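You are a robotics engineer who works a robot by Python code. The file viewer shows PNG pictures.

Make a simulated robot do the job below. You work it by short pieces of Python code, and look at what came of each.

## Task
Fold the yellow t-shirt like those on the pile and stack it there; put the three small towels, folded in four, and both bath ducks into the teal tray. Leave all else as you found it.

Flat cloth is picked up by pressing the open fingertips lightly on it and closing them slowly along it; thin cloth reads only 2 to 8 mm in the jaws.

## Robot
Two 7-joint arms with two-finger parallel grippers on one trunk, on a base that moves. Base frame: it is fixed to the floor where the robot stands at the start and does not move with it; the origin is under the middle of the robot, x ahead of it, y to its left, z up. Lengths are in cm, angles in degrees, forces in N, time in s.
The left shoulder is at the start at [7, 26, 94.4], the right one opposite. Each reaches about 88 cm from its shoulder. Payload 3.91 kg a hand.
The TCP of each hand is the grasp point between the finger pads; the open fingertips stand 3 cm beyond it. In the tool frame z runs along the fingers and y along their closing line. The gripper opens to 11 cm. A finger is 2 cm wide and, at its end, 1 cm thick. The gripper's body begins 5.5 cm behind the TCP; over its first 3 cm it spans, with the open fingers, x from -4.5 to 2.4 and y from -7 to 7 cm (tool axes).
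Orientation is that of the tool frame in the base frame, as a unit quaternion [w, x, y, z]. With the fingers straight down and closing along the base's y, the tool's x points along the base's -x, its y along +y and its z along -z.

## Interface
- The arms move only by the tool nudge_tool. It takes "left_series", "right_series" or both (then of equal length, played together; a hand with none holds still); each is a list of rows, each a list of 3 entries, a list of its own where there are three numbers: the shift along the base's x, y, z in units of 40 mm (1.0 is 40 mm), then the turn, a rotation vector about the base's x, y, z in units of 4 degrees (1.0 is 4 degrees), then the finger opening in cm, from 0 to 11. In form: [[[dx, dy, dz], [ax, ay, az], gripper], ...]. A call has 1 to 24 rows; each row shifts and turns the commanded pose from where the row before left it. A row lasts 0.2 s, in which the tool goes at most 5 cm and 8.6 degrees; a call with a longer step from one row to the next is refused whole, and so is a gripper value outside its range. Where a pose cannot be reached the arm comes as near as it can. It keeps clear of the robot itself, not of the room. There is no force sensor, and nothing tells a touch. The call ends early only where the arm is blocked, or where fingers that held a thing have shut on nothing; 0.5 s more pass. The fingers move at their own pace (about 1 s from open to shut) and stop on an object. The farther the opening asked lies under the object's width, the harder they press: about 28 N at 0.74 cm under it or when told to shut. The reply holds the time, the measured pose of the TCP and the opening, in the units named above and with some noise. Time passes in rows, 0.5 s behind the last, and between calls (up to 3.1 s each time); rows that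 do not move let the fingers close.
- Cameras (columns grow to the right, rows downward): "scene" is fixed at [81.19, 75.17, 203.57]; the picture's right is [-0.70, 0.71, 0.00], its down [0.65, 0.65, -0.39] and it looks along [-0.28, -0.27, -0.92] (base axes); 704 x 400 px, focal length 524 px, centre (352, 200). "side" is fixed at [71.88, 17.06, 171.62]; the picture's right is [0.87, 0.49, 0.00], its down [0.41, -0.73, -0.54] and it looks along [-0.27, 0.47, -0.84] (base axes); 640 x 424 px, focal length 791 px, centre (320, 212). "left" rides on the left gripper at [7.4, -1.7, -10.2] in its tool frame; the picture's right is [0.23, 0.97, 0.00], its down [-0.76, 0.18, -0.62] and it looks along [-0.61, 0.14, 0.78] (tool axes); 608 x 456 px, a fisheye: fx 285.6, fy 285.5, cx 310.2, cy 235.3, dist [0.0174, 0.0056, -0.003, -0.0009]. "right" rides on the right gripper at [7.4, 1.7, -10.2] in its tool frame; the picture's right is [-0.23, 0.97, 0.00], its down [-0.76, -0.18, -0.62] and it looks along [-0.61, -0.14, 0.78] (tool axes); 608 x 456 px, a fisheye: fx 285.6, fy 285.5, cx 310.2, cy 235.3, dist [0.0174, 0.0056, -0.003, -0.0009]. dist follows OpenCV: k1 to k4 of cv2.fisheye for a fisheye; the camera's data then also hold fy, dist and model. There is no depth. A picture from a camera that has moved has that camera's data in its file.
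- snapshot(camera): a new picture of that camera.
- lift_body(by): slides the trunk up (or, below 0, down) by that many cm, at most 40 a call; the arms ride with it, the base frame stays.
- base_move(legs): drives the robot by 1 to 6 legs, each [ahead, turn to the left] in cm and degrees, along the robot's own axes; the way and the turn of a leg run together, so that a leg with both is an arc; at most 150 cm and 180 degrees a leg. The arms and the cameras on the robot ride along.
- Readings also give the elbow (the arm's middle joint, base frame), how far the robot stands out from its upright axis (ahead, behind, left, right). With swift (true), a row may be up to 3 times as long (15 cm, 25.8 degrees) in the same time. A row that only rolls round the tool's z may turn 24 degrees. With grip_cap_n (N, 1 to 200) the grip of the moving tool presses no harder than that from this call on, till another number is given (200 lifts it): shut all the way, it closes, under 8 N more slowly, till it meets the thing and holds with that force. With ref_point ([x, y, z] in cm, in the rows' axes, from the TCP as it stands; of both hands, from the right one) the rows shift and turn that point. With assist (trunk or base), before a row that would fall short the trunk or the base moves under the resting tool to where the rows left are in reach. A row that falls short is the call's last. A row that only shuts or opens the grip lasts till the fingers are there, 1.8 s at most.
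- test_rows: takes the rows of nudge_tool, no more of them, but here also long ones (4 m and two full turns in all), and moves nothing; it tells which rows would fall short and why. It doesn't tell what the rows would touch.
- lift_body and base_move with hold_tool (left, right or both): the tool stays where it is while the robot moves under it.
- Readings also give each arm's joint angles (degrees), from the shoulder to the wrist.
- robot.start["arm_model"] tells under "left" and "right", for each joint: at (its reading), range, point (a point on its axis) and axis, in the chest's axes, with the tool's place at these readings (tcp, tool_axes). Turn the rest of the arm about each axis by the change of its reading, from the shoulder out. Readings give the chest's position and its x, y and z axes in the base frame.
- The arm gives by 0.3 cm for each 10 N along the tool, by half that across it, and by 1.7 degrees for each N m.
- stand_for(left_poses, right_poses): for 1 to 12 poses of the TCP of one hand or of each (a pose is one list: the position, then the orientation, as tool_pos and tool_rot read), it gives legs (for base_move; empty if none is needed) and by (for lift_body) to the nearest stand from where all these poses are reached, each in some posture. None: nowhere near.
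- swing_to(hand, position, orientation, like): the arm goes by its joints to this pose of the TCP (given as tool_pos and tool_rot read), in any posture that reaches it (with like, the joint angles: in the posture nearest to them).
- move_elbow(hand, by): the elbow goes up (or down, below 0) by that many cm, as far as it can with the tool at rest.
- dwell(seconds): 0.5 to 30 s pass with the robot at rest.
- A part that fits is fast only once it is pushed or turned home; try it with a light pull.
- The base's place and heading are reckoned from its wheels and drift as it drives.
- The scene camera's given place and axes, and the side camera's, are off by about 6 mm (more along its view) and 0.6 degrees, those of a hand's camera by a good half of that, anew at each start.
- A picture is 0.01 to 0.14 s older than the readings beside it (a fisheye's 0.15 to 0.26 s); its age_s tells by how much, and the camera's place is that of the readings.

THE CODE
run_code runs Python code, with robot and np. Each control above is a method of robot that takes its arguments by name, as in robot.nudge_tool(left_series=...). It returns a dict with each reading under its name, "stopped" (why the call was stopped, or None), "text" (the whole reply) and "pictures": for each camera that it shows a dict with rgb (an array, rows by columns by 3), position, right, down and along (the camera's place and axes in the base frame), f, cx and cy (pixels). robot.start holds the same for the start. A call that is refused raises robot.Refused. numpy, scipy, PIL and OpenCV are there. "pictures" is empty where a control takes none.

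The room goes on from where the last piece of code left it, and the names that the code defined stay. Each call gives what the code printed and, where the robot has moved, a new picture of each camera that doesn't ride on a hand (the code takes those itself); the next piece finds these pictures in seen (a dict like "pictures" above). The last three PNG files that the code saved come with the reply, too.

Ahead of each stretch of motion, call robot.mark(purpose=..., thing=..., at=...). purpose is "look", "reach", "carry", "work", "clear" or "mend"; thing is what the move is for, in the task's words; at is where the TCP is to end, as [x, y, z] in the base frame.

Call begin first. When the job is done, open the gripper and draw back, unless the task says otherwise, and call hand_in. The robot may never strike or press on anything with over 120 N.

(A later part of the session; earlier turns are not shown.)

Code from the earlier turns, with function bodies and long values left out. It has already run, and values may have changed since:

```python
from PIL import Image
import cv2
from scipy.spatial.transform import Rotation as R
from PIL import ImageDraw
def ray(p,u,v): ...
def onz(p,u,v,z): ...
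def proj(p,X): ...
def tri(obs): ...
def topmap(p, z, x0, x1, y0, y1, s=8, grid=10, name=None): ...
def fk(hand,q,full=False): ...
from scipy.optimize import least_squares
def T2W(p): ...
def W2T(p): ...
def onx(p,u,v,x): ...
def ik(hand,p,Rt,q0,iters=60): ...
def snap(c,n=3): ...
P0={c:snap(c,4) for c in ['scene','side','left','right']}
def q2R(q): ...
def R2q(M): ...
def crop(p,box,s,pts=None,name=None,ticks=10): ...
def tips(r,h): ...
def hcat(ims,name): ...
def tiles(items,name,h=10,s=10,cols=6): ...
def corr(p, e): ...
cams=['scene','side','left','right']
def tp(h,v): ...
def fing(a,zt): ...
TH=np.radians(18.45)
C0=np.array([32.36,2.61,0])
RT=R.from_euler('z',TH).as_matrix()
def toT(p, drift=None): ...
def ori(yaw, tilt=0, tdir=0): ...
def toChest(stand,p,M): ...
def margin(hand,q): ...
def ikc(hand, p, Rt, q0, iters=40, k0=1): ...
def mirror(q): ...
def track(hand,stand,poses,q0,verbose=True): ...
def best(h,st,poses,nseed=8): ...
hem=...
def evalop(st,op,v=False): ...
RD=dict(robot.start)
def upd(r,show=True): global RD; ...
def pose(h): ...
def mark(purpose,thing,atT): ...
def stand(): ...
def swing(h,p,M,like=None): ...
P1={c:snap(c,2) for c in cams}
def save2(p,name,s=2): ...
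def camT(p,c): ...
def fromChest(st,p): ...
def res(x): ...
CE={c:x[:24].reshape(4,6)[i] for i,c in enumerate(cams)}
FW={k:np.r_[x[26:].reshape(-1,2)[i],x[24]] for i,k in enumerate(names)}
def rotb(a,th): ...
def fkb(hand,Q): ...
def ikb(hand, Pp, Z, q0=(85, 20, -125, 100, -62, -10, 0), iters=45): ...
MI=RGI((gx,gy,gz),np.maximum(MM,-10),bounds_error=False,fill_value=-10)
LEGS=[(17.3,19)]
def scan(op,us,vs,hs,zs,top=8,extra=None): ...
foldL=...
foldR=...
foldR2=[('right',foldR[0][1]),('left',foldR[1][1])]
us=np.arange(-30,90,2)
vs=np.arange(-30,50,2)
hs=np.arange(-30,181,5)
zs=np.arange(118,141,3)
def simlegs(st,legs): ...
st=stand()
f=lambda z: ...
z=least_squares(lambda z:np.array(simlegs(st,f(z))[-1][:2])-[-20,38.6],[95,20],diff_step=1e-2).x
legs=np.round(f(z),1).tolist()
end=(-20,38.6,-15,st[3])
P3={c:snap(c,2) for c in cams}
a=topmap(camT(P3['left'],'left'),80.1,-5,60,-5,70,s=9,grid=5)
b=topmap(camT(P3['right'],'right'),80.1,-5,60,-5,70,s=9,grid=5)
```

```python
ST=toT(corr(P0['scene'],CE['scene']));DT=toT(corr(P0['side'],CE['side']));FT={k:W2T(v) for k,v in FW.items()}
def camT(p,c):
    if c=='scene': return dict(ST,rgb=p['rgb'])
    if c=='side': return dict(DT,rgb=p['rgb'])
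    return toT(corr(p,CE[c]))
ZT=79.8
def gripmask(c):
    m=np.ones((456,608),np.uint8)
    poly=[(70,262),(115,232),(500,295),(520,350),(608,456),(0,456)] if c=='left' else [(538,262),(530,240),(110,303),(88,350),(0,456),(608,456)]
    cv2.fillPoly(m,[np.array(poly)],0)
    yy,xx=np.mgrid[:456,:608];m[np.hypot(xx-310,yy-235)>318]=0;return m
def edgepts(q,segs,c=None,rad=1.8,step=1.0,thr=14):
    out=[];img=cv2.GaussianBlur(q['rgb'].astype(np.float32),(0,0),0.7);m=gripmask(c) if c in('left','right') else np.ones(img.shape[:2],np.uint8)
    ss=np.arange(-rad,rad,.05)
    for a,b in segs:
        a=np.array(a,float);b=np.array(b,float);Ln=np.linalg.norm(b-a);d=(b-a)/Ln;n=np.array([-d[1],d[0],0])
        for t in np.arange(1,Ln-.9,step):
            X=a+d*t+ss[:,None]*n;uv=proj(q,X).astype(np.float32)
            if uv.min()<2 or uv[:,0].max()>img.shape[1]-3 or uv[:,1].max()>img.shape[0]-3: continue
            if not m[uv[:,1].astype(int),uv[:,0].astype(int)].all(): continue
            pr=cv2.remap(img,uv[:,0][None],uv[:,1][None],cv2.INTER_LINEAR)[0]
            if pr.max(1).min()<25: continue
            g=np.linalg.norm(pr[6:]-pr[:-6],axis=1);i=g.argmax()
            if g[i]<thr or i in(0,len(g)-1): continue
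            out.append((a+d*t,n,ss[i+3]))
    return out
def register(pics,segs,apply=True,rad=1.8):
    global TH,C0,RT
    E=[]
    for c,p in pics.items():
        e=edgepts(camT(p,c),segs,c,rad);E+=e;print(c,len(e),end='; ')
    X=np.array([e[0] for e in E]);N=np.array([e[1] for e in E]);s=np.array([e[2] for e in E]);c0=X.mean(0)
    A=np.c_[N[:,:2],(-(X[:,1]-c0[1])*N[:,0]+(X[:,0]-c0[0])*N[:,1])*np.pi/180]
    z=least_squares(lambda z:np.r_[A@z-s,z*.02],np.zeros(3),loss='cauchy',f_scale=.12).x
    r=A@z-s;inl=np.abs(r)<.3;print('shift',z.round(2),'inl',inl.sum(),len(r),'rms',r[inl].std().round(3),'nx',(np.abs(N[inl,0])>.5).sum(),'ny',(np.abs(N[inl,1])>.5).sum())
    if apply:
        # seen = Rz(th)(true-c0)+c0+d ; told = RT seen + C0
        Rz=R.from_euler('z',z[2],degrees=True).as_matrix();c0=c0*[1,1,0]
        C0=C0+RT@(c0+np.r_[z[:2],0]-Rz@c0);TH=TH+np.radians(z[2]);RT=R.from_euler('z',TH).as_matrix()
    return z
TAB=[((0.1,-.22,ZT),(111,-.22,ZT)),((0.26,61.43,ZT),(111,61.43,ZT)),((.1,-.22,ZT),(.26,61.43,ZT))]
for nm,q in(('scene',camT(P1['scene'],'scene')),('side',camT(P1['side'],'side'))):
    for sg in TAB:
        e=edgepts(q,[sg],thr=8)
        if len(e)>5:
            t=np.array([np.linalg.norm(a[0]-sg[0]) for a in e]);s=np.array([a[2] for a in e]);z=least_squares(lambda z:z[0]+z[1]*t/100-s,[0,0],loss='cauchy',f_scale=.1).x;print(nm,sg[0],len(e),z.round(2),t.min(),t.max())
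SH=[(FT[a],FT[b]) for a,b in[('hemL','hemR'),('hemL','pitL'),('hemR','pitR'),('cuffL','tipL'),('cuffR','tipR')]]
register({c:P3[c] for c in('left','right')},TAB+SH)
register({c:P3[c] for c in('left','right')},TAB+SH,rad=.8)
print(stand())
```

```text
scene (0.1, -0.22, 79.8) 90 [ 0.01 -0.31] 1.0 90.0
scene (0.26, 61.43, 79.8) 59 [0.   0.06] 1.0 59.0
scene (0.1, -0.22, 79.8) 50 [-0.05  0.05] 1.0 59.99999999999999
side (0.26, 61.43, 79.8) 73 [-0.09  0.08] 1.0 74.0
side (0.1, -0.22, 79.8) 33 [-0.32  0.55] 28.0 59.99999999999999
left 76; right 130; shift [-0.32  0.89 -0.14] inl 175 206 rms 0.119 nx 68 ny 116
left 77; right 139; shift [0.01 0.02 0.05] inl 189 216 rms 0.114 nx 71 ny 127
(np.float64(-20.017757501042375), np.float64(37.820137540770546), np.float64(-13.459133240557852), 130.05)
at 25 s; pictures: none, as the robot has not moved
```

```python
from scipy.spatial.transform import Slerp
CMD={}
def sync(grips=None):
    for h in('left','right'):
        g=CMD[h][2] if h in CMD else 11.0
        CMD[h]=[np.array(RD[h+'_tool_pos'],float),q2R(RD[h+'_tool_rot']),g]
sync()
def cur(h): return W2T(CMD[h][0]),RT.T@CMD[h][1],CMD[h][2]
def ease(n): t=np.arange(1,n+1)/n;return 0.5*t+0.5*(3*t*t-2*t**3)
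def seg(a,b,n,e=True):
    ts=ease(n) if e else np.arange(1,n+1)/n
    rv=R.from_matrix(b[1]@a[1].T).as_rotvec()
    return [(np.array(a[0])+(np.array(b[0])-a[0])*t,R.from_rotvec(rv*t).as_matrix()@a[1],a[2]+(b[2]-a[2])*t) for t in ts]
def spline(keys,n):
    # smooth path through keys (p,M,g), even in a mixed arc length
    from scipy.interpolate import PchipInterpolator as PI
    Pp=np.array([k[0] for k in keys],float);Rs=R.from_matrix([k[1] for k in keys]);g=np.array([k[2] for k in keys],float)
    d=np.maximum(np.linalg.norm(np.diff(Pp,axis=0),axis=1),np.degrees((Rs[1:]*Rs[:-1].inv()).magnitude())*.58)+1e-3
    s=np.r_[0,np.cumsum(d)];s/=s[-1];ts=np.minimum(ease(n),1)
    return list(zip(PI(s,Pp)(ts),Slerp(s,Rs)(ts).as_matrix(),np.interp(ts,s,g)))
def rows(h,path):
    p,M,_=CMD[h];out=[]
    for q,N,g in path:
        q=T2W(q);N=RT@N
        out.append([[round(float(a),4) for a in (q-p)/4],[round(float(a),4) for a in np.degrees(R.from_matrix(N@M.T).as_rotvec())/4],round(float(np.clip(g,0,11)),2)]);p,M=q,N
    return out
def mkargs(left,right):
    n=max(len(left or []),len(right or []));kw={}
    for h,pa in(('left',left),('right',right)):
        if pa: pa=list(pa)+[pa[-1]]*(n-len(pa));kw[h+'_series']=rows(h,pa)
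    return kw
def test(left=None,right=None):
    kw=mkargs(left,right)
    for k,v in kw.items(): print(k,len(v),'max step %.1f cm %.1f deg'%(max(np.linalg.norm(r[0]) for r in v)*4,max(np.linalg.norm(r[1]) for r in v)*4))
    r=robot.test_rows(**kw);print(r['text'][:900]);return r
def go(left=None,right=None,show=True,**opt):
    kw=mkargs(left,right);r=robot.nudge_tool(**kw,**opt);upd(r,show)
    for h,pa in(('left',left),('right',right)):
        if pa:
            CMD[h]=[T2W(pa[-1][0]),RT@pa[-1][1],pa[-1][2]]
            if show: print('  ',h,'meas-cmd',(pose(h)[0]-pa[-1][0]).round(2),'rot',np.degrees(R.from_matrix(pose(h)[1]@pa[-1][1].T).as_rotvec()).round(1))
    if r.get('stopped'): print('STOPPED',r['text'][:700])
    return r
def K(p,yaw,g,tilt=0,tdir=0): return (np.array(p,float),ori(yaw,tilt,tdir),g)
pl=spline([cur('left'),K((11,47,91),-96,7),K((6.1,37.6,85),-90,4.2)],11)
pr=spline([cur('right'),K((14,8.5,90),86,6),K((15.5,5.3,85),90,4.2)],11)
test(pl,pr);
```

```text
left_series 11 max step 3.1 cm 1.5 deg
right_series 11 max step 1.9 cm 1.7 deg
every row is in reach
at 25 s; pictures: scene, side
```

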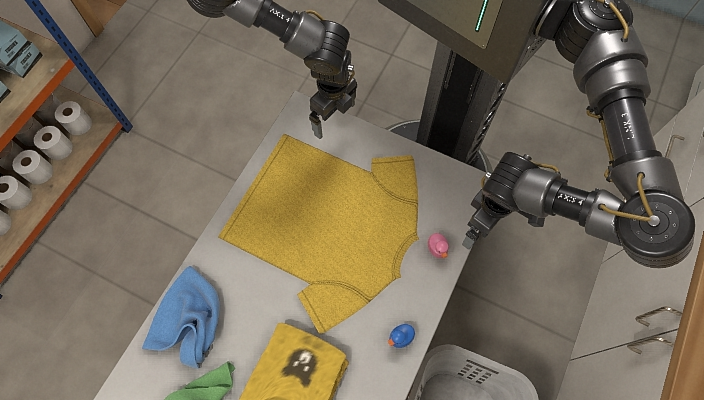

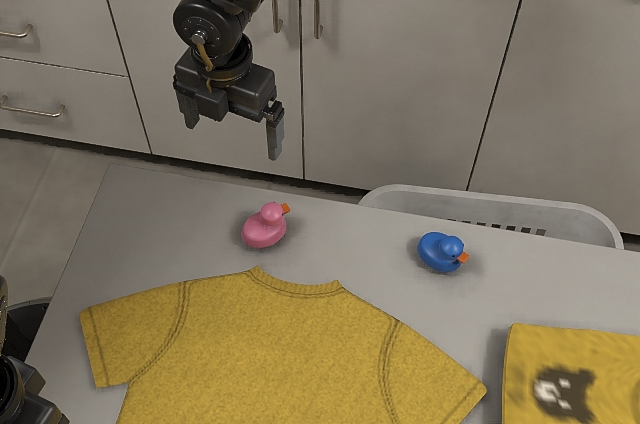

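```python
mark('reach','yellow t-shirt',pl[-1][0])
go(pl,pr)
def footprint(h,z=None):
    p,M=pose(h);w=RD[h+'_width']/2;out=[]
    for s in(-1,1):
        Q=np.array([p+M@np.array([x,s*(w+y),3]) for x,y in((-1,0),(1,0),(1,.8),(-1,.8))])
        if z is not None: Q[:,2]=z
        out.append(Q)
    return out
def handview(h,z=None,s=2,box=(130,40,490,290),p=None):
    p=p or snap(h,2);q=camT(p,h);im=crop(p,box,s,ticks=0);d=ImageDraw.Draw(im)
    if z is not None:
        for Q in footprint(h,z):
            uv=(proj(q,Q)-box[:2]+.5)*s;d.polygon([tuple(a) for a in uv],outline='red')
    return im,q
def both(z=None,name='m1.png',**k):
    global QL,QR
    a,QL=handview('left',z,**k);b,QR=handview('right',z,**k);hcat([a,b],name)
both(80.1)
```

```text
left [ 6.11 37.59 84.99] yaw -90.1 z [ 0.  0. -1.] w 4.19 [75, -5, -123, 123, -71, -30, 141]
right [15.51  5.2  84.99] yaw 90.0 z [-0.  0. -1.] w 4.16 [85, 30, -126, 110, -54, -17, 62]
t 28.5 base [-20.   37.8] -13.5 chest z 130.15 out [50.0, 28.0, 32.0, 51.0] stopped None
   left meas-cmd [ 0.01 -0.01 -0.01] rot [ 0.   0.  -0.1]
   right meas-cmd [ 0.01 -0.1  -0.01] rot [0.1 0.1 0. ]
at 29 s; pictures: scene, side, m1.png
```

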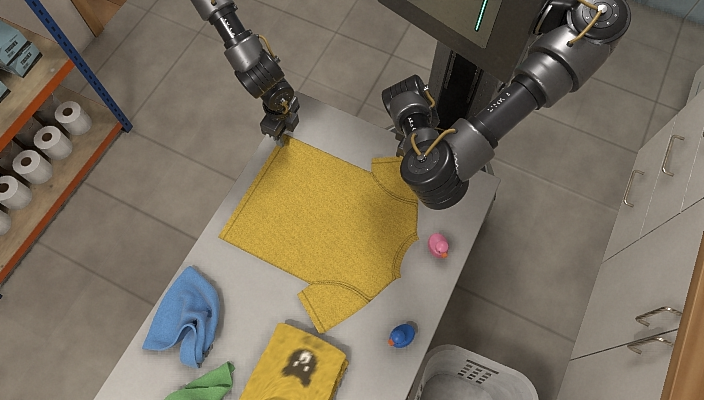

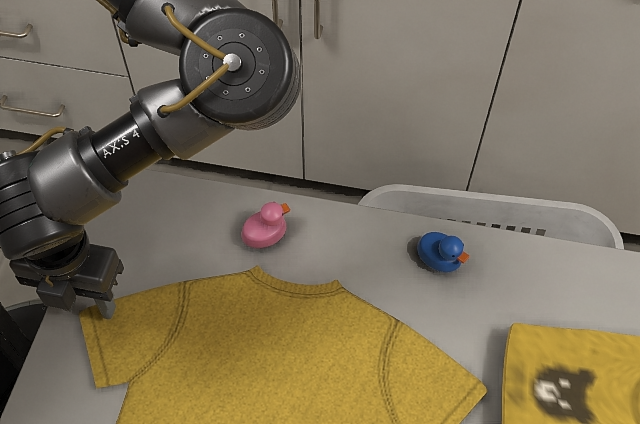

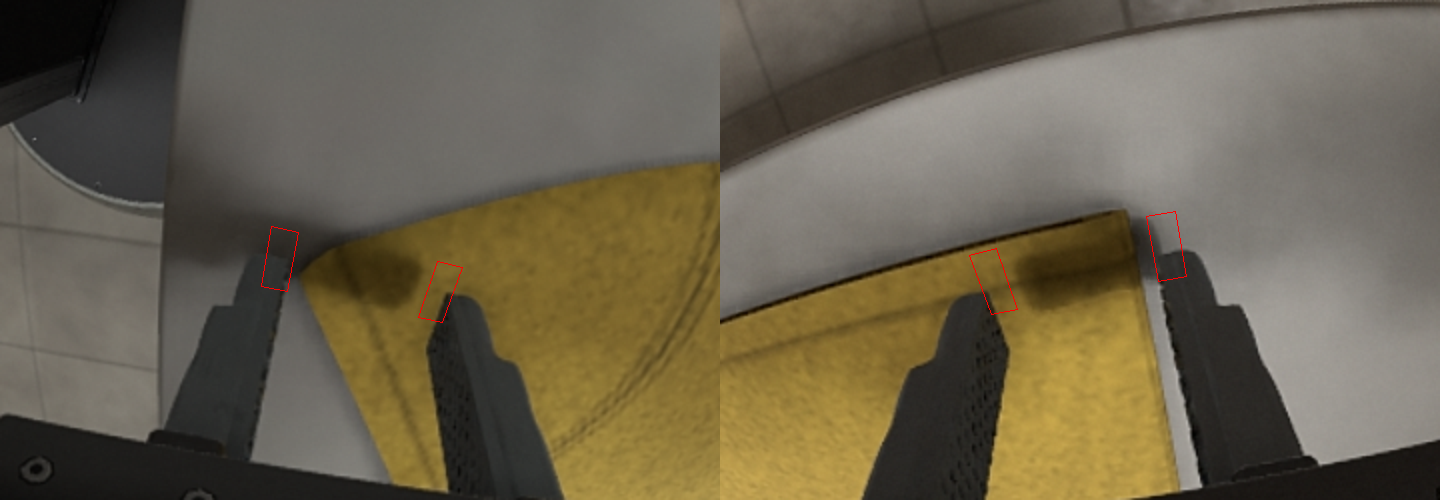

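```python
pl=seg(cur('left'),K((6.1,37.6,82.7),-90,4.2),4);pr=seg(cur('right'),K((15.6,5.4,82.7),90,4.2),4)
mark('reach','yellow t-shirt',pl[-1][0])
go(pl,pr);both(79.8,s=3,box=(200,100,430,270))
```

```text
left [ 6.1  37.57 83.17] yaw -90.1 z [ 0.01 -0.   -1.  ] w 4.22 [72, -5, -124, 120, -70, -31, 138]
right [15.62  5.34 83.2 ] yaw 89.9 z [ 0.01 -0.   -1.  ] w 4.12 [81, 30, -123, 107, -55, -18, 60]
t 29.6 base [-20.   37.8] -13.5 chest z 130.17 out [50.0, 28.0, 32.0, 51.0] stopped None
   left meas-cmd [ 0.   -0.03  0.47] rot [-0.1 -0.5 -0.1]
   right meas-cmd [ 0.02 -0.06  0.5 ] rot [-0.  -0.6 -0.1]
at 30 s; pictures: scene, side, m1.png
```

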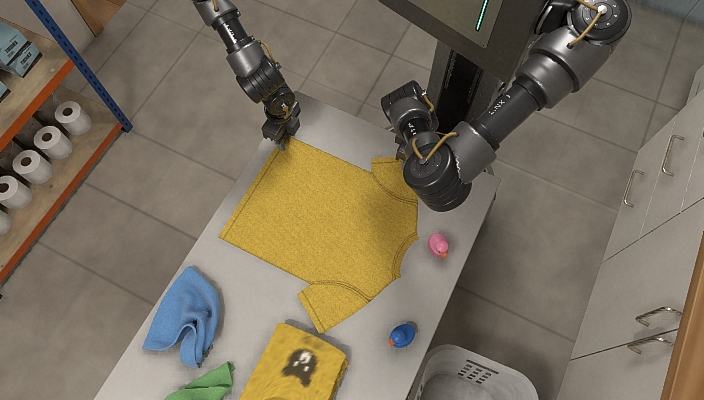

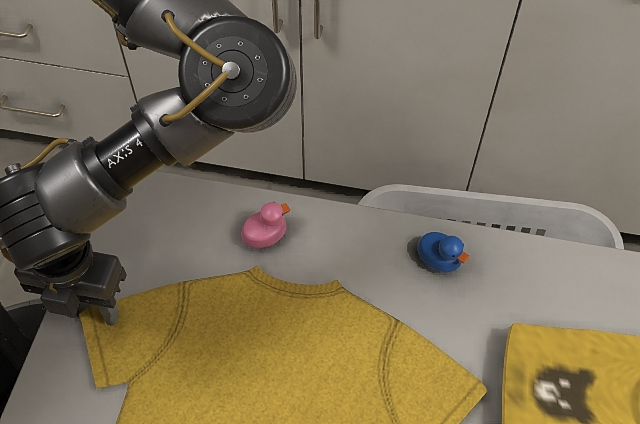

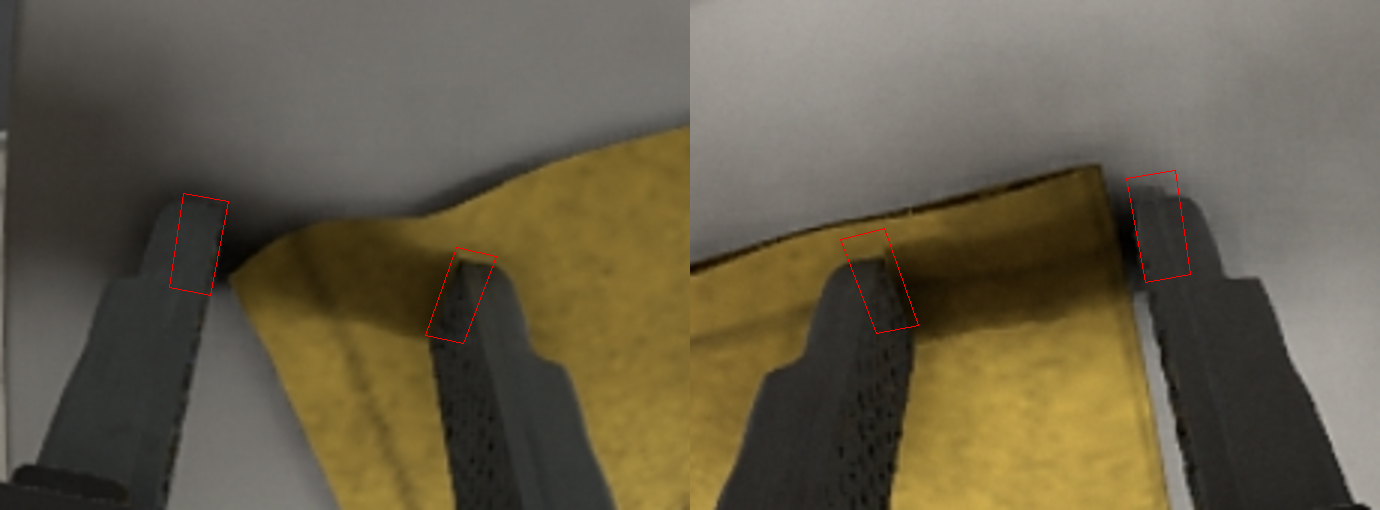

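```python
def pinch(h,dirv,z=None,n=7,frac=1.0,wend=.5):
    p,M,g=cur(h);d=np.array([np.cos(np.radians(dirv)),np.sin(np.radians(dirv)),0]);out=[]
    if z is not None: p=np.r_[p[:2],z]
    for w in np.linspace(g,wend,n+1)[1:]: out.append((p+d*frac*(g-w)/2,M,w))
    out.append((out[-1][0],M,0));return out
pl=pinch('left',0,82.85);pr=pinch('right',0,82.85)
mark('work','yellow t-shirt',pl[-1][0])
go(pl,pr);both(None,s=3,box=(200,100,430,270))
```

```text
left [ 7.78 37.53 83.2 ] yaw -90.1 z [ 0.  0. -1.] w 0.26 [74, -2, -123, 118, -69, -30, 133]
right [17.33  5.42 83.23] yaw 90.2 z [-0.  0. -1.] w 0.53 [81, 29, -122, 104, -56, -16, 58]
t 36.1 base [-20.   37.8] -13.5 chest z 130.1 out [52.0, 28.0, 33.0, 50.0] stopped None
   left meas-cmd [-0.17 -0.07  0.35] rot [ 0.1 -0.1 -0.1]
   right meas-cmd [-0.12  0.02  0.38] rot [0.1 0.1 0.2]
at 36 s; pictures: scene, side, m1.png
```

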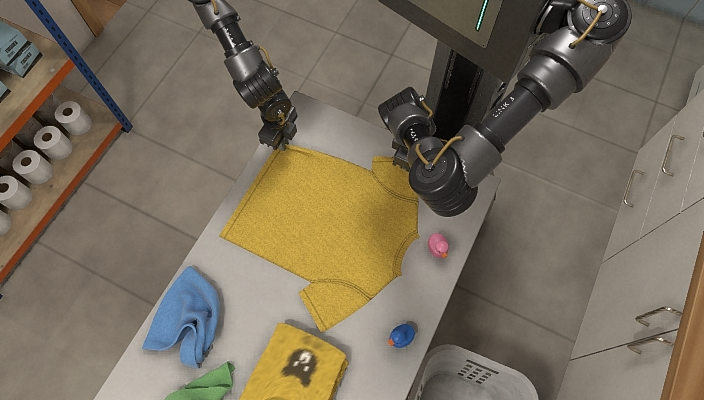

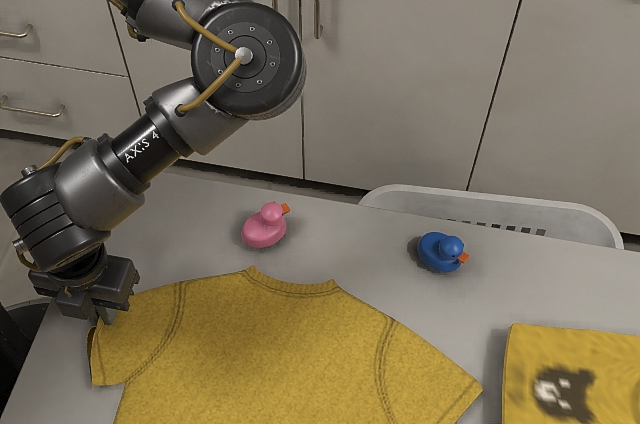

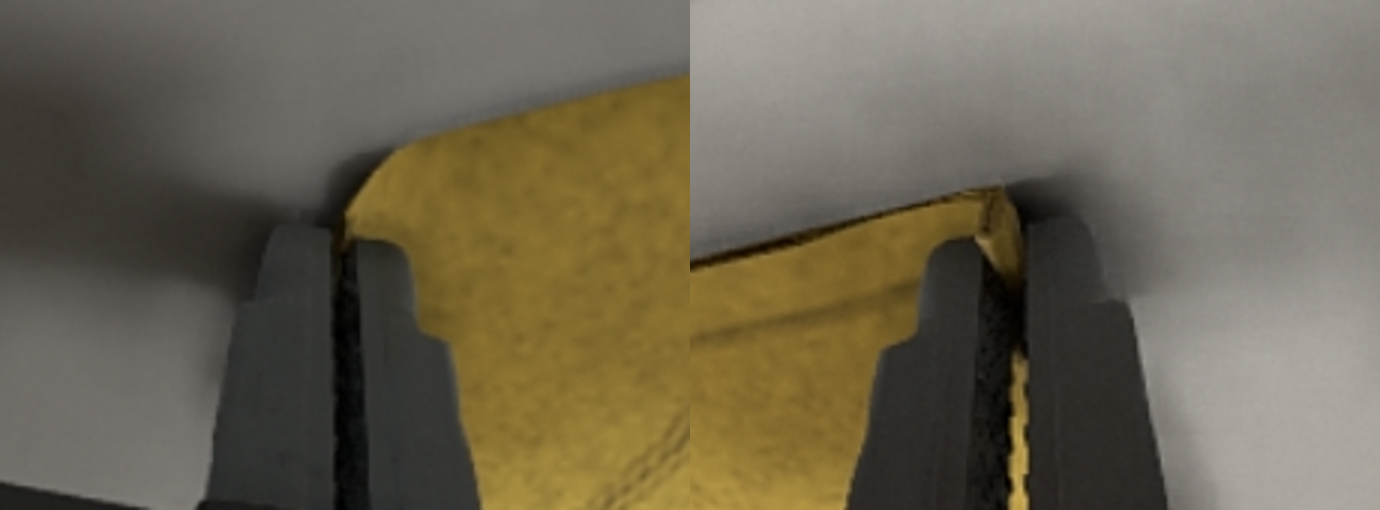

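```python
def smap(box=(-5,65,-5,65),z=80.3,s=12,name='m1.png',n=3,outline=False,grid=5):
    global SC
    SC=camT(snap('scene',n),'scene');im=topmap(SC,z,*box,s=s,grid=grid)
    if outline:
        pts=np.array([FT[k][:2] for k in['hemL','pitL','cuffL','tipL','shL','colL','colR','shR','tipR','cuffR','pitR','hemR']])
        cv2.polylines(im,[np.c_[(pts[:,0]-box[0])*s,(box[3]-pts[:,1])*s].round().astype(np.int32)],True,(0,0,255),1)
    if name: Image.fromarray(im).save(name)
    return im
smap(outline=True,s=14);crop(snap('side'),(60,260,220,424),6,name='m2.png')
```

```text
at 36 s; pictures: m1.png, m2.png
```

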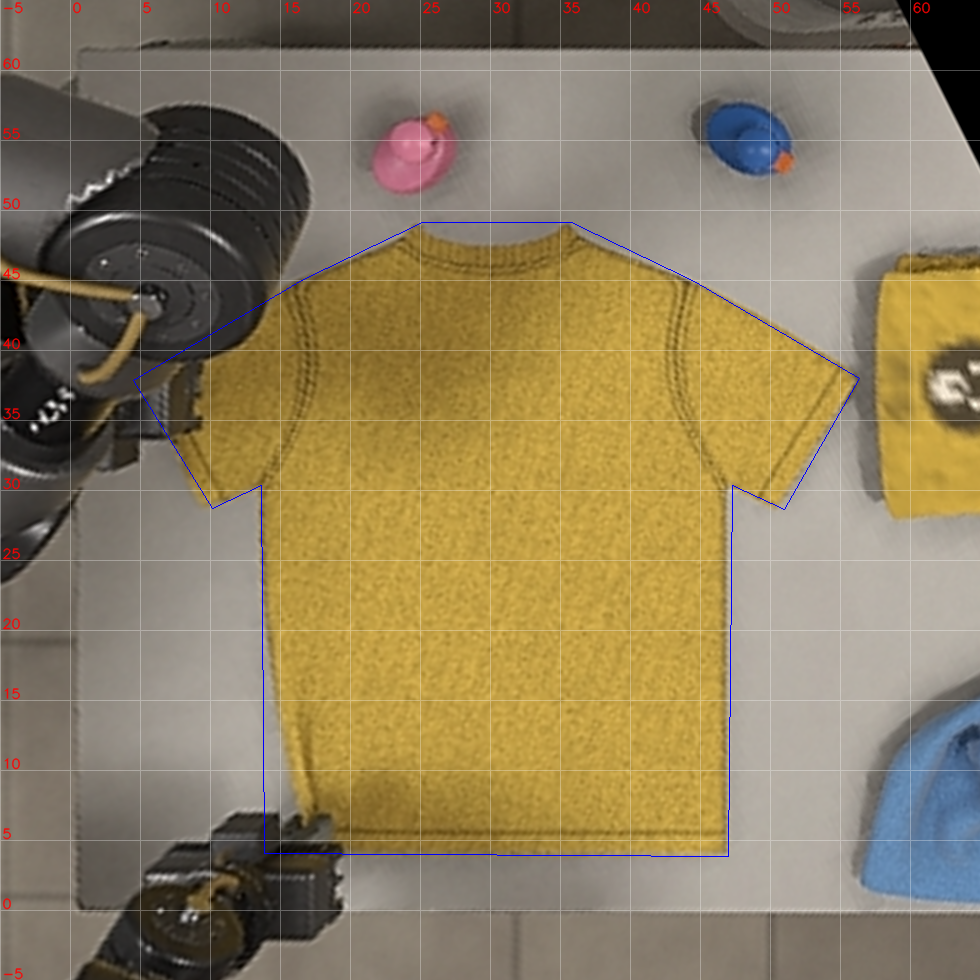

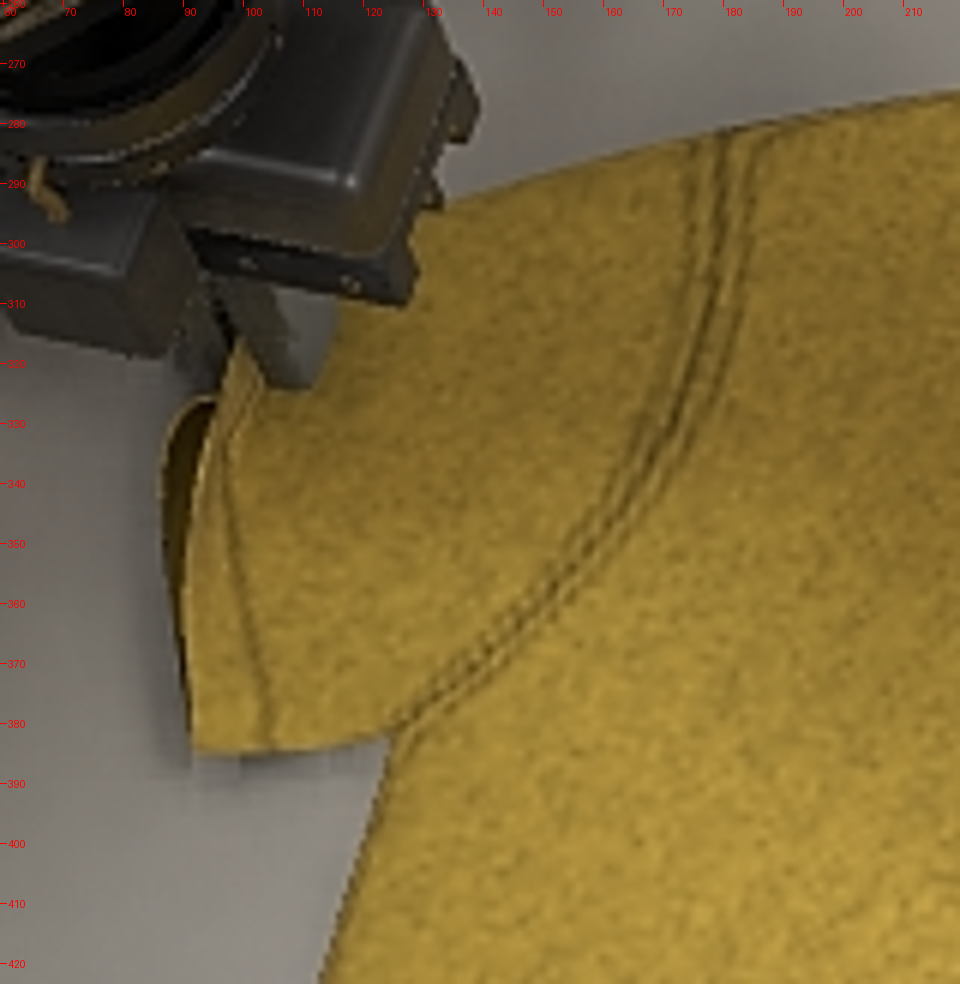

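```python
def tipK(tip,yaw,g,tilt=0,tdir=0):
    M=ori(yaw,tilt,tdir);return (np.array(tip,float)-3*M[:,2],M,g)
def tip(h):
    p,M,g=cur(h);return p+3*M[:,2]
def arc(t0,t1,hgt,yaw0,yaw1,tilt1,n,g=0,tdir=None,t_lo=0,t_hi=1):
    t0=np.array(t0,float);t1=np.array(t1,float);d=t1-t0
    if tdir is None: tdir=np.degrees(np.arctan2(-d[1],-d[0]))
    out=[]
    for t in t_lo+(t_hi-t_lo)*ease(n):
        s=.5*(1-np.cos(np.pi*t))*.7+.3*t
        p=t0+d*s+[0,0,hgt*np.sin(np.pi*t)]
        out.append(tipK(p,yaw0+(yaw1-yaw0)*t,g,tilt1*t,tdir))
    return out
pl=arc(tip('left')+[0,0,.3],(34.0,37.6,81.4),10.5,-90,-90,18,16)
pr=arc(tip('right')+[0,0,.3],(24.6,5.4,81.4),2.9,90,90,18,16)
test(pl,pr)
mark('work','yellow t-shirt',pl[-1][0])
go(pl,pr);both(None,box=(60,20,560,300),s=1.4 and 1,name='m2.png');smap(outline=True,s=14);
```

```text
left_series 16 max step 2.9 cm 1.4 deg
right_series 16 max step 0.9 cm 1.4 deg
every row is in reach
left [34.95 37.55 84.18] yaw -90.0 z [-0.31 -0.   -0.95] w 0.26 [81, 4, -123, 57, -62, 27, 70]
right [25.53  5.33 84.21] yaw 90.1 z [-0.31  0.   -0.95] w 0.33 [82, 12, -124, 65, -67, 19, 41]
t 39.8 base [-20.   37.8] -13.5 chest z 130.05 out [66.0, 28.0, 34.0, 40.0] stopped None
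   left meas-cmd [ 0.02 -0.05 -0.07] rot [-0.1 -0.   0. ]
   right meas-cmd [ 0.   -0.07 -0.04] rot [0.1 0.1 0.1]
at 40 s; pictures: scene, side, m2.png, m1.png
```

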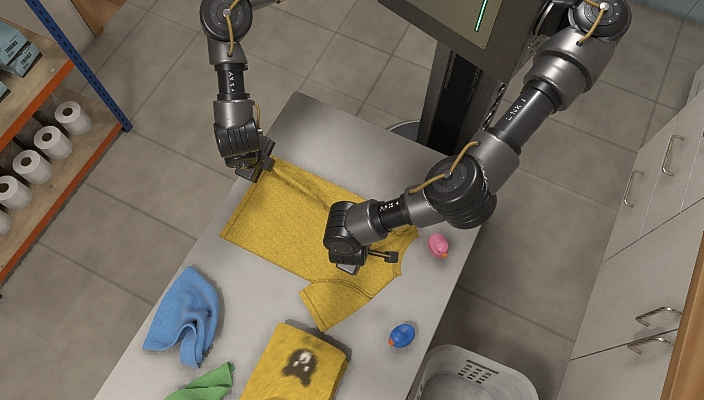

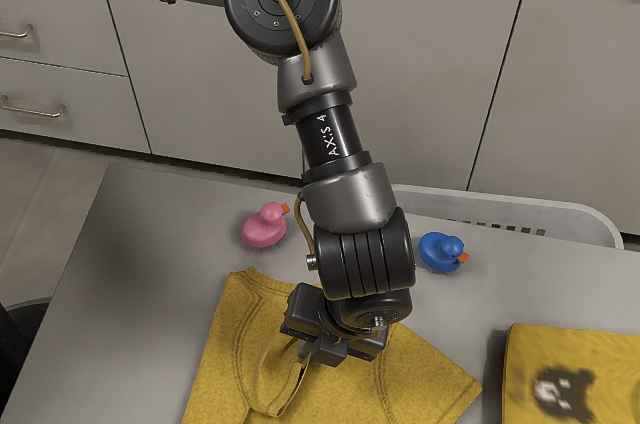

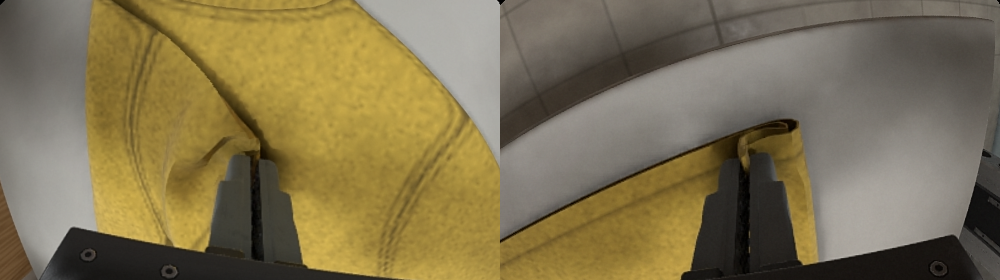

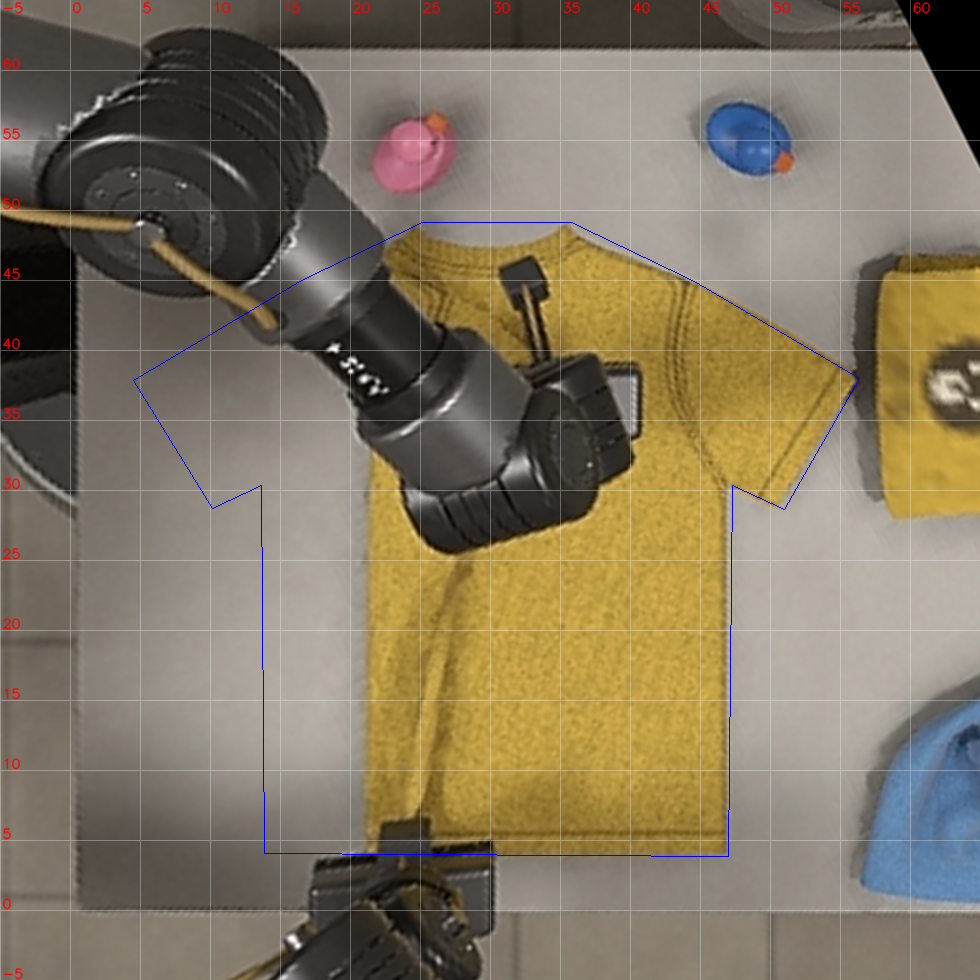

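```python
both(None,s=3,box=(200,100,430,270));crop(snap('side'),(180,260,420,424),5,name='m2.png')
```

```text
at 40 s; pictures: m1.png, m2.png
```

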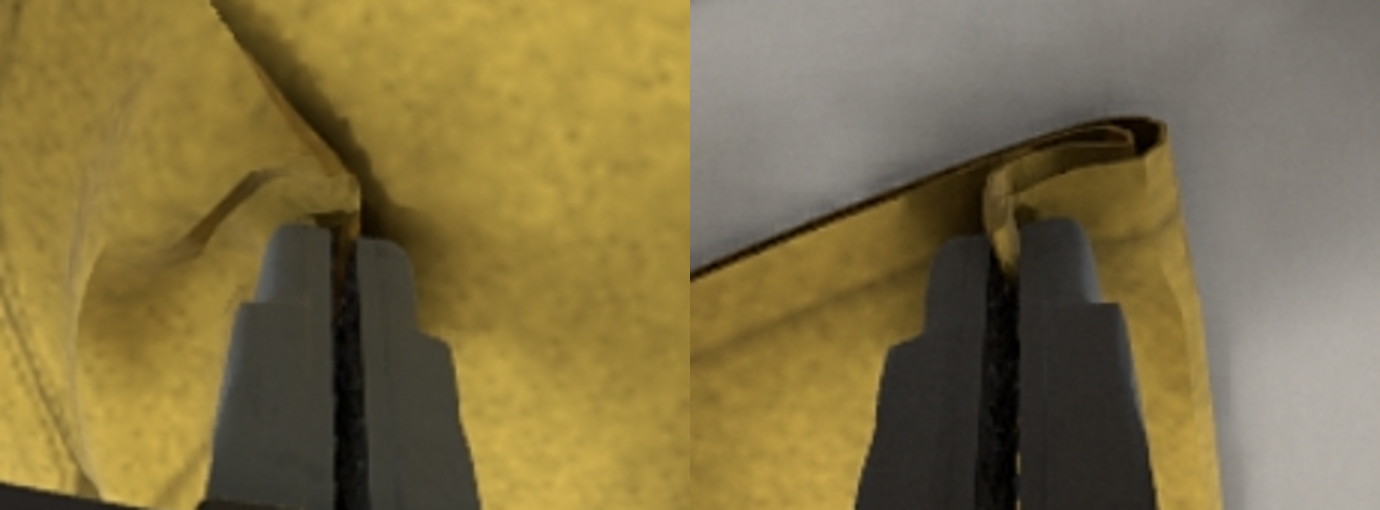

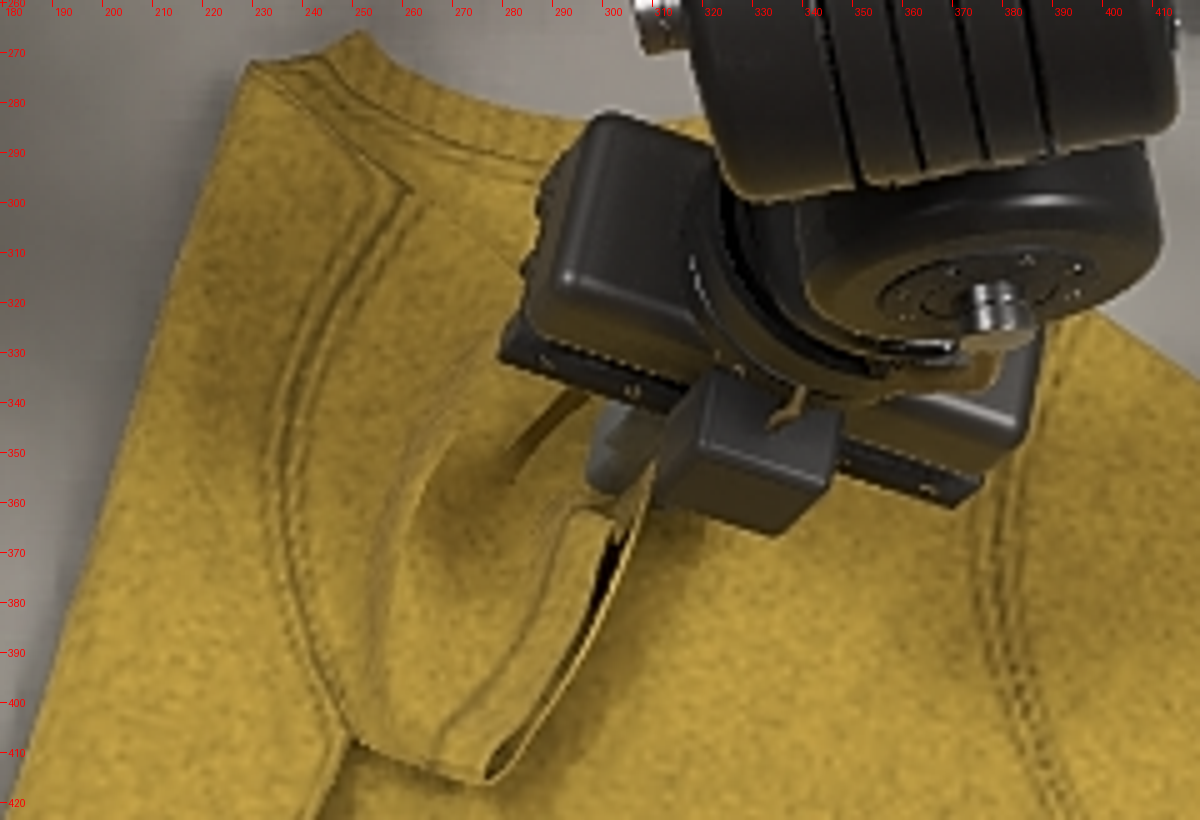

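```python
def release(h,yaw,dirv,zs,sweep=3.5,rise=9,w=4.2,fwd=2,n=(3,3,5)):
    t=tip(h);d=np.array([np.cos(np.radians(dirv)),np.sin(np.radians(dirv)),0]);a=cur(h)
    b=tipK(np.r_[(t+d*w/2)[:2],zs],yaw,w,3,dirv+180);c=tipK(np.r_[(t+d*(w/2+sweep))[:2],zs+.3],yaw,w,0)
    e=tipK(np.r_[(t+d*(w/2+sweep+fwd))[:2],zs+rise],yaw,w,0)
    return seg(a,b,n[0],False)+seg(b,c,n[1],False)+seg(c,e,n[2])
pl=release('left',-90,0,81.5,sweep=3,fwd=1);pr=release('right',90,0,81.5,sweep=3.5,fwd=4)
test(pl,pr)
mark('clear','yellow t-shirt',pl[-1][0])
go(pl,pr);both(None,box=(60,20,560,300),s=1,name='m2.png');smap(outline=True,s=14);
```

```text
left_series 11 max step 2.2 cm 5.0 deg
right_series 11 max step 2.4 cm 5.0 deg
every row is in reach
left [40.09 37.52 93.49] yaw -90.0 z [ 0.  0. -1.] w 4.26 [92, 10, -119, 75, -63, 9, 80]
right [34.19  5.31 93.5 ] yaw 90.2 z [ 0.  0. -1.] w 4.19 [92, 16, -120, 73, -62, 11, 45]
t 42.5 base [-20.   37.8] -13.5 chest z 130.05 out [66.0, 28.0, 38.0, 42.0] stopped None
   left meas-cmd [-0.01 -0.08 -0.01] rot [ 0.1 -0.1  0. ]
   right meas-cmd [-0.01 -0.09  0.  ] rot [ 0.2 -0.   0.2]
at 43 s; pictures: scene, side, m2.png, m1.png
```

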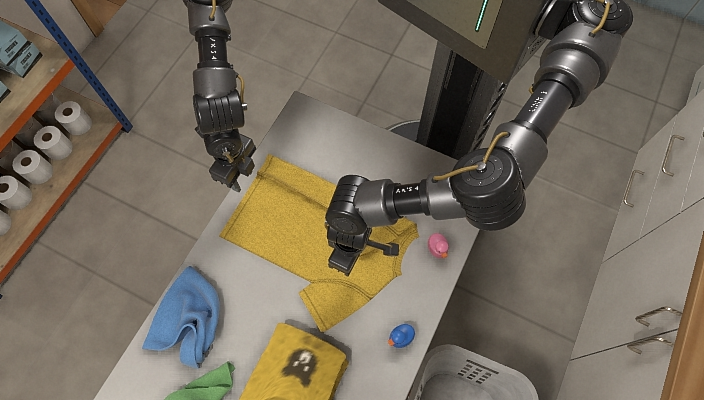

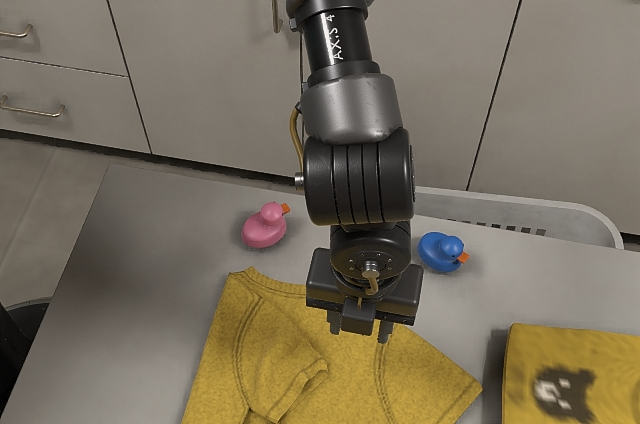

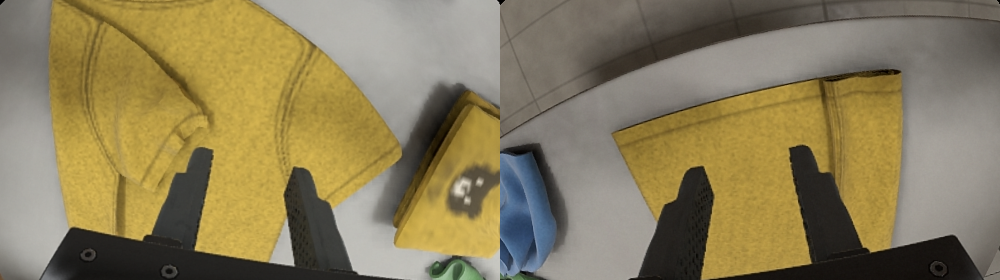

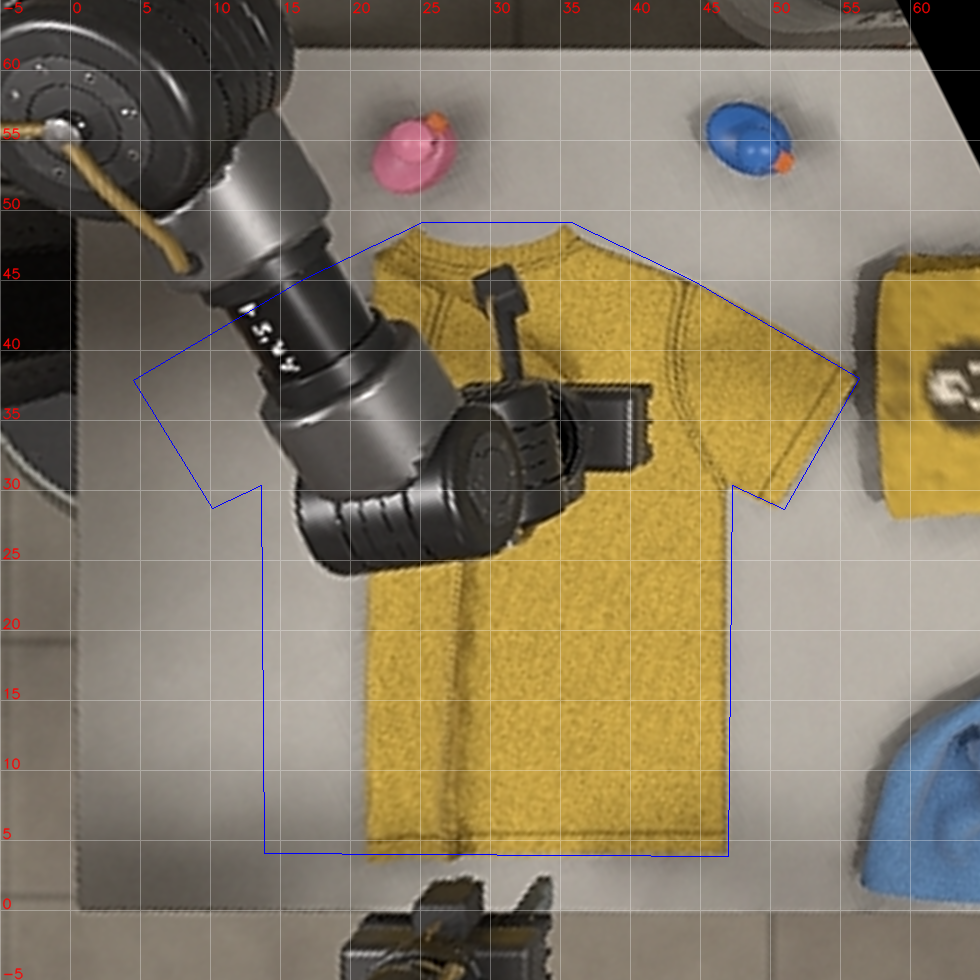

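```python
a=topmap(QL,80.7,15,62,15,55,s=15,grid=5);b=topmap(QR,80.5,15,55,-5,35,s=15,grid=5)
Image.fromarray(np.hstack([a,b])).save('m1.png');crop(snap('side'),(180,260,420,424),5,name='m2.png')
```

```text
at 43 s; pictures: m1.png, m2.png
```

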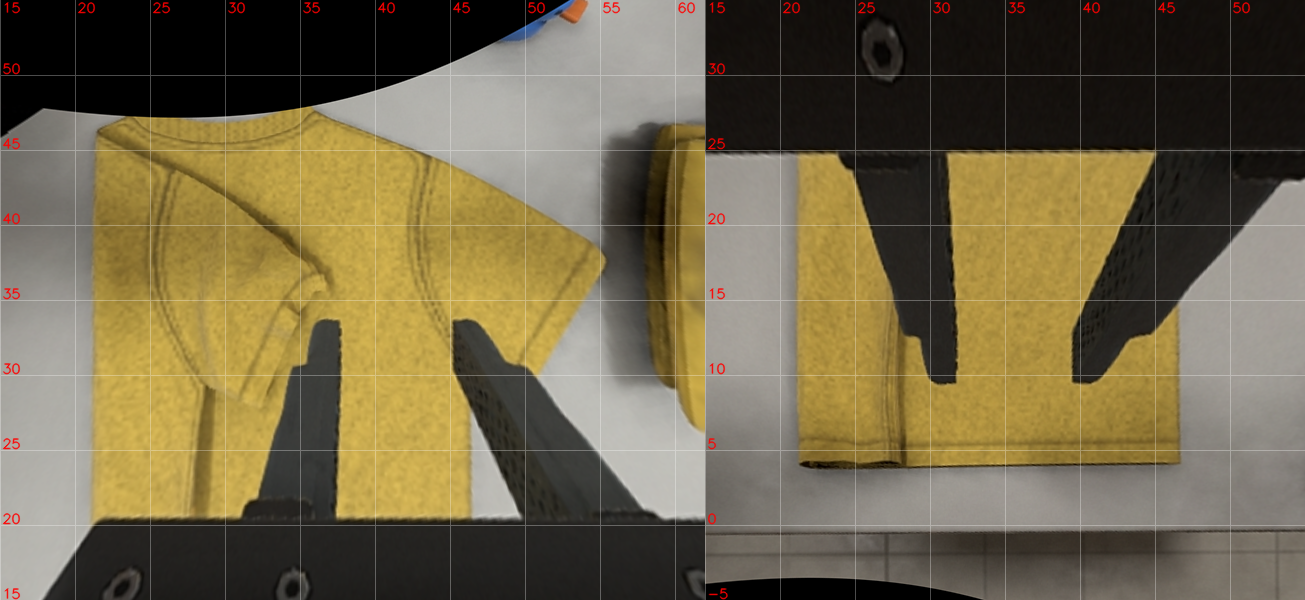

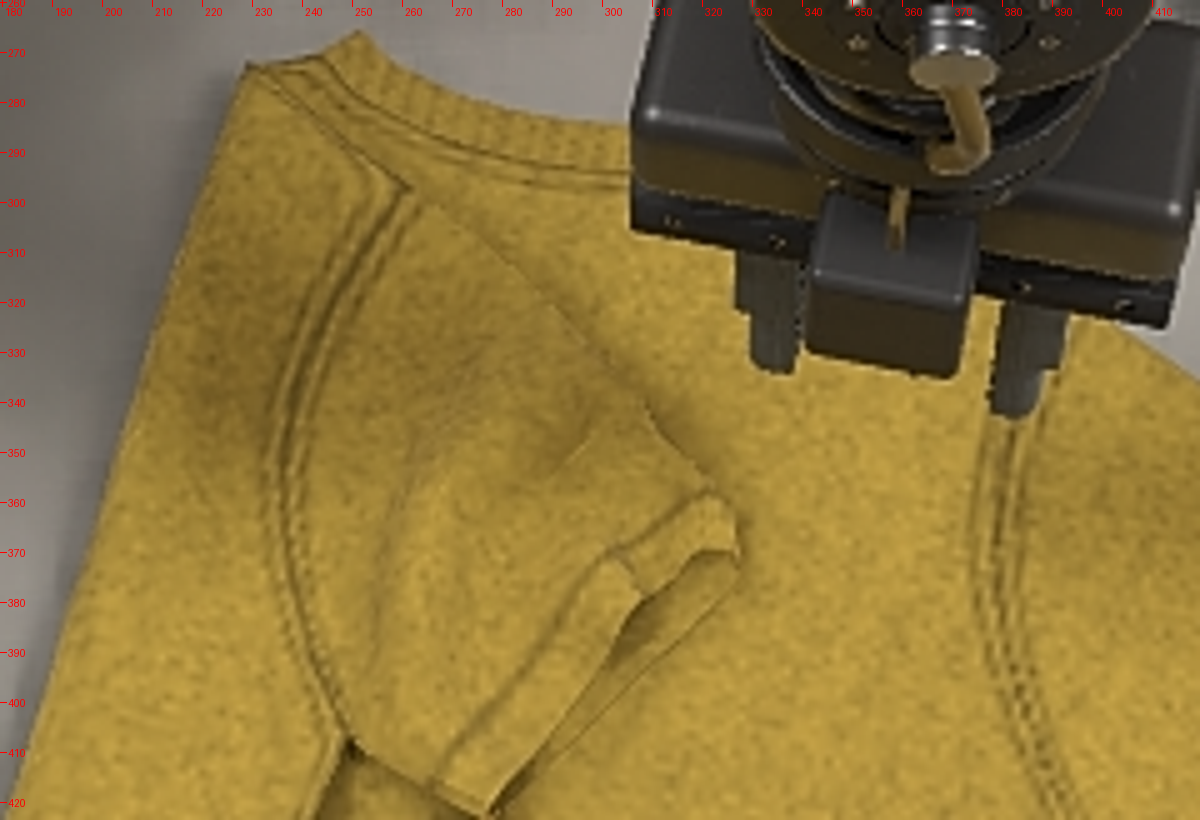

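```python
st=stand();fR=[('left',[((53.2,37.6,83),90,0,0),((38,37.5,95),90,9,0),((25,37.5,84),90,18,0),((19,37.5,93),90,0,0)]),('right',[((45,5.3,83),90,0,0),((34,5,84),90,18,0)])]
for legs in([[5.6,-3]],[[5.6,0]],[[4,-3]]):
    e=simlegs(st,legs)[-1]
    for zc in(122,125,128): print(legs,zc,round(np.hypot(e[0]-17.3,e[1]-19),1),evalop((*e,zc),fR))
```

```text
[[5.6, -3]] 122 36.3  | l e0.0 [23, 22, 15, 5] | r e0.0 [20, 28]
[[5.6, -3]] 125 36.3  | l e0.0 [24, 22, 14, 7] | r e0.0 [17, 30]
[[5.6, -3]] 128 36.3  | l e0.0 [23, 22, 14, 10] | r e0.0 [7, 32]
[[5.6, 0]] 122 36.4  | l e0.0 [22, 23, 16, 8] | r e0.0 [21, 28]
[[5.6, 0]] 125 36.4  | l e0.0 [21, 22, 15, 10] | r e0.0 [22, 29]
[[5.6, 0]] 128 36.4  | l e0.0 [18, 22, 14, 13] | r e0.0 [22, 31]
[[4, -3]] 122 37.9  | l e0.0 [22, 22, 16, 8] | r e0.0 [9, 29]
[[4, -3]] 125 37.9  | l e0.0 [21, 22, 15, 10] | r e0.0 [1, 31]
[[4, -3]] 128 37.9  | l e0.0 [17, 22, 15, 13] | r e5.2 [0, 32]
at 43 s; pictures: none, as the robot has not moved
```

```python
mark('reach','yellow t-shirt',pose('left')[0]+[5.5,-1.3,0])
upd(robot.base_move(legs=[[5.6,0]]));sync()
pp={c:snap(c,2) for c in('left','right')}
SH2=[((29,3.95,80.3),(46.5,3.9,80.3)),((46.65,4,80.3),(46.55,29,80.3)),((21.2,5,80.6),(21.2,40,80.6))]
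register(pp,TAB+SH2,apply=False,rad=1)
a=topmap(camT(pp['left'],'left'),80.3,25,65,15,55,s=15,grid=5);b=topmap(camT(pp['right'],'right'),80.3,15,55,-5,35,s=15,grid=5)
Image.fromarray(np.hstack([a,b])).save('m1.png')
pl=spline([cur('left'),K((51.5,37.6,89),-90,3.9),K((53.0,37.7,84.8),-90,3.9)],7)
pr=spline([cur('right'),K((44,5.2,89),90,4),K((45.0,5.3,84.8),90,4.0)],7)
test(pl+seg(pl[-1],K((53,37.7,82.8),-90,3.9),2),pr+seg(pr[-1],K((45,5.3,82.8),90,4),2));
```

```text
left [46.04 36.07 93.19] yaw -90.0 z [-0.  0. -1.] w 4.26 [92, 10, -119, 75, -63, 9, 80]
right [40.15  3.84 93.16] yaw 90.0 z [-0.  0. -1.] w 4.19 [92, 16, -120, 72, -62, 11, 45]
t 44.2 base [-14.2  36.6] -13.7 chest z 130.04 out [67.0, 28.0, 38.0, 42.0] stopped None
left 29; right 123; shift [ 0.59 -0.26  0.17] inl 129 152 rms 0.11 nx 59 ny 70
left_series 9 max step 2.0 cm 0.1 deg
right_series 9 max step 1.7 cm 0.1 deg
every row is in reach
at 44 s; pictures: scene, side, m1.png
```

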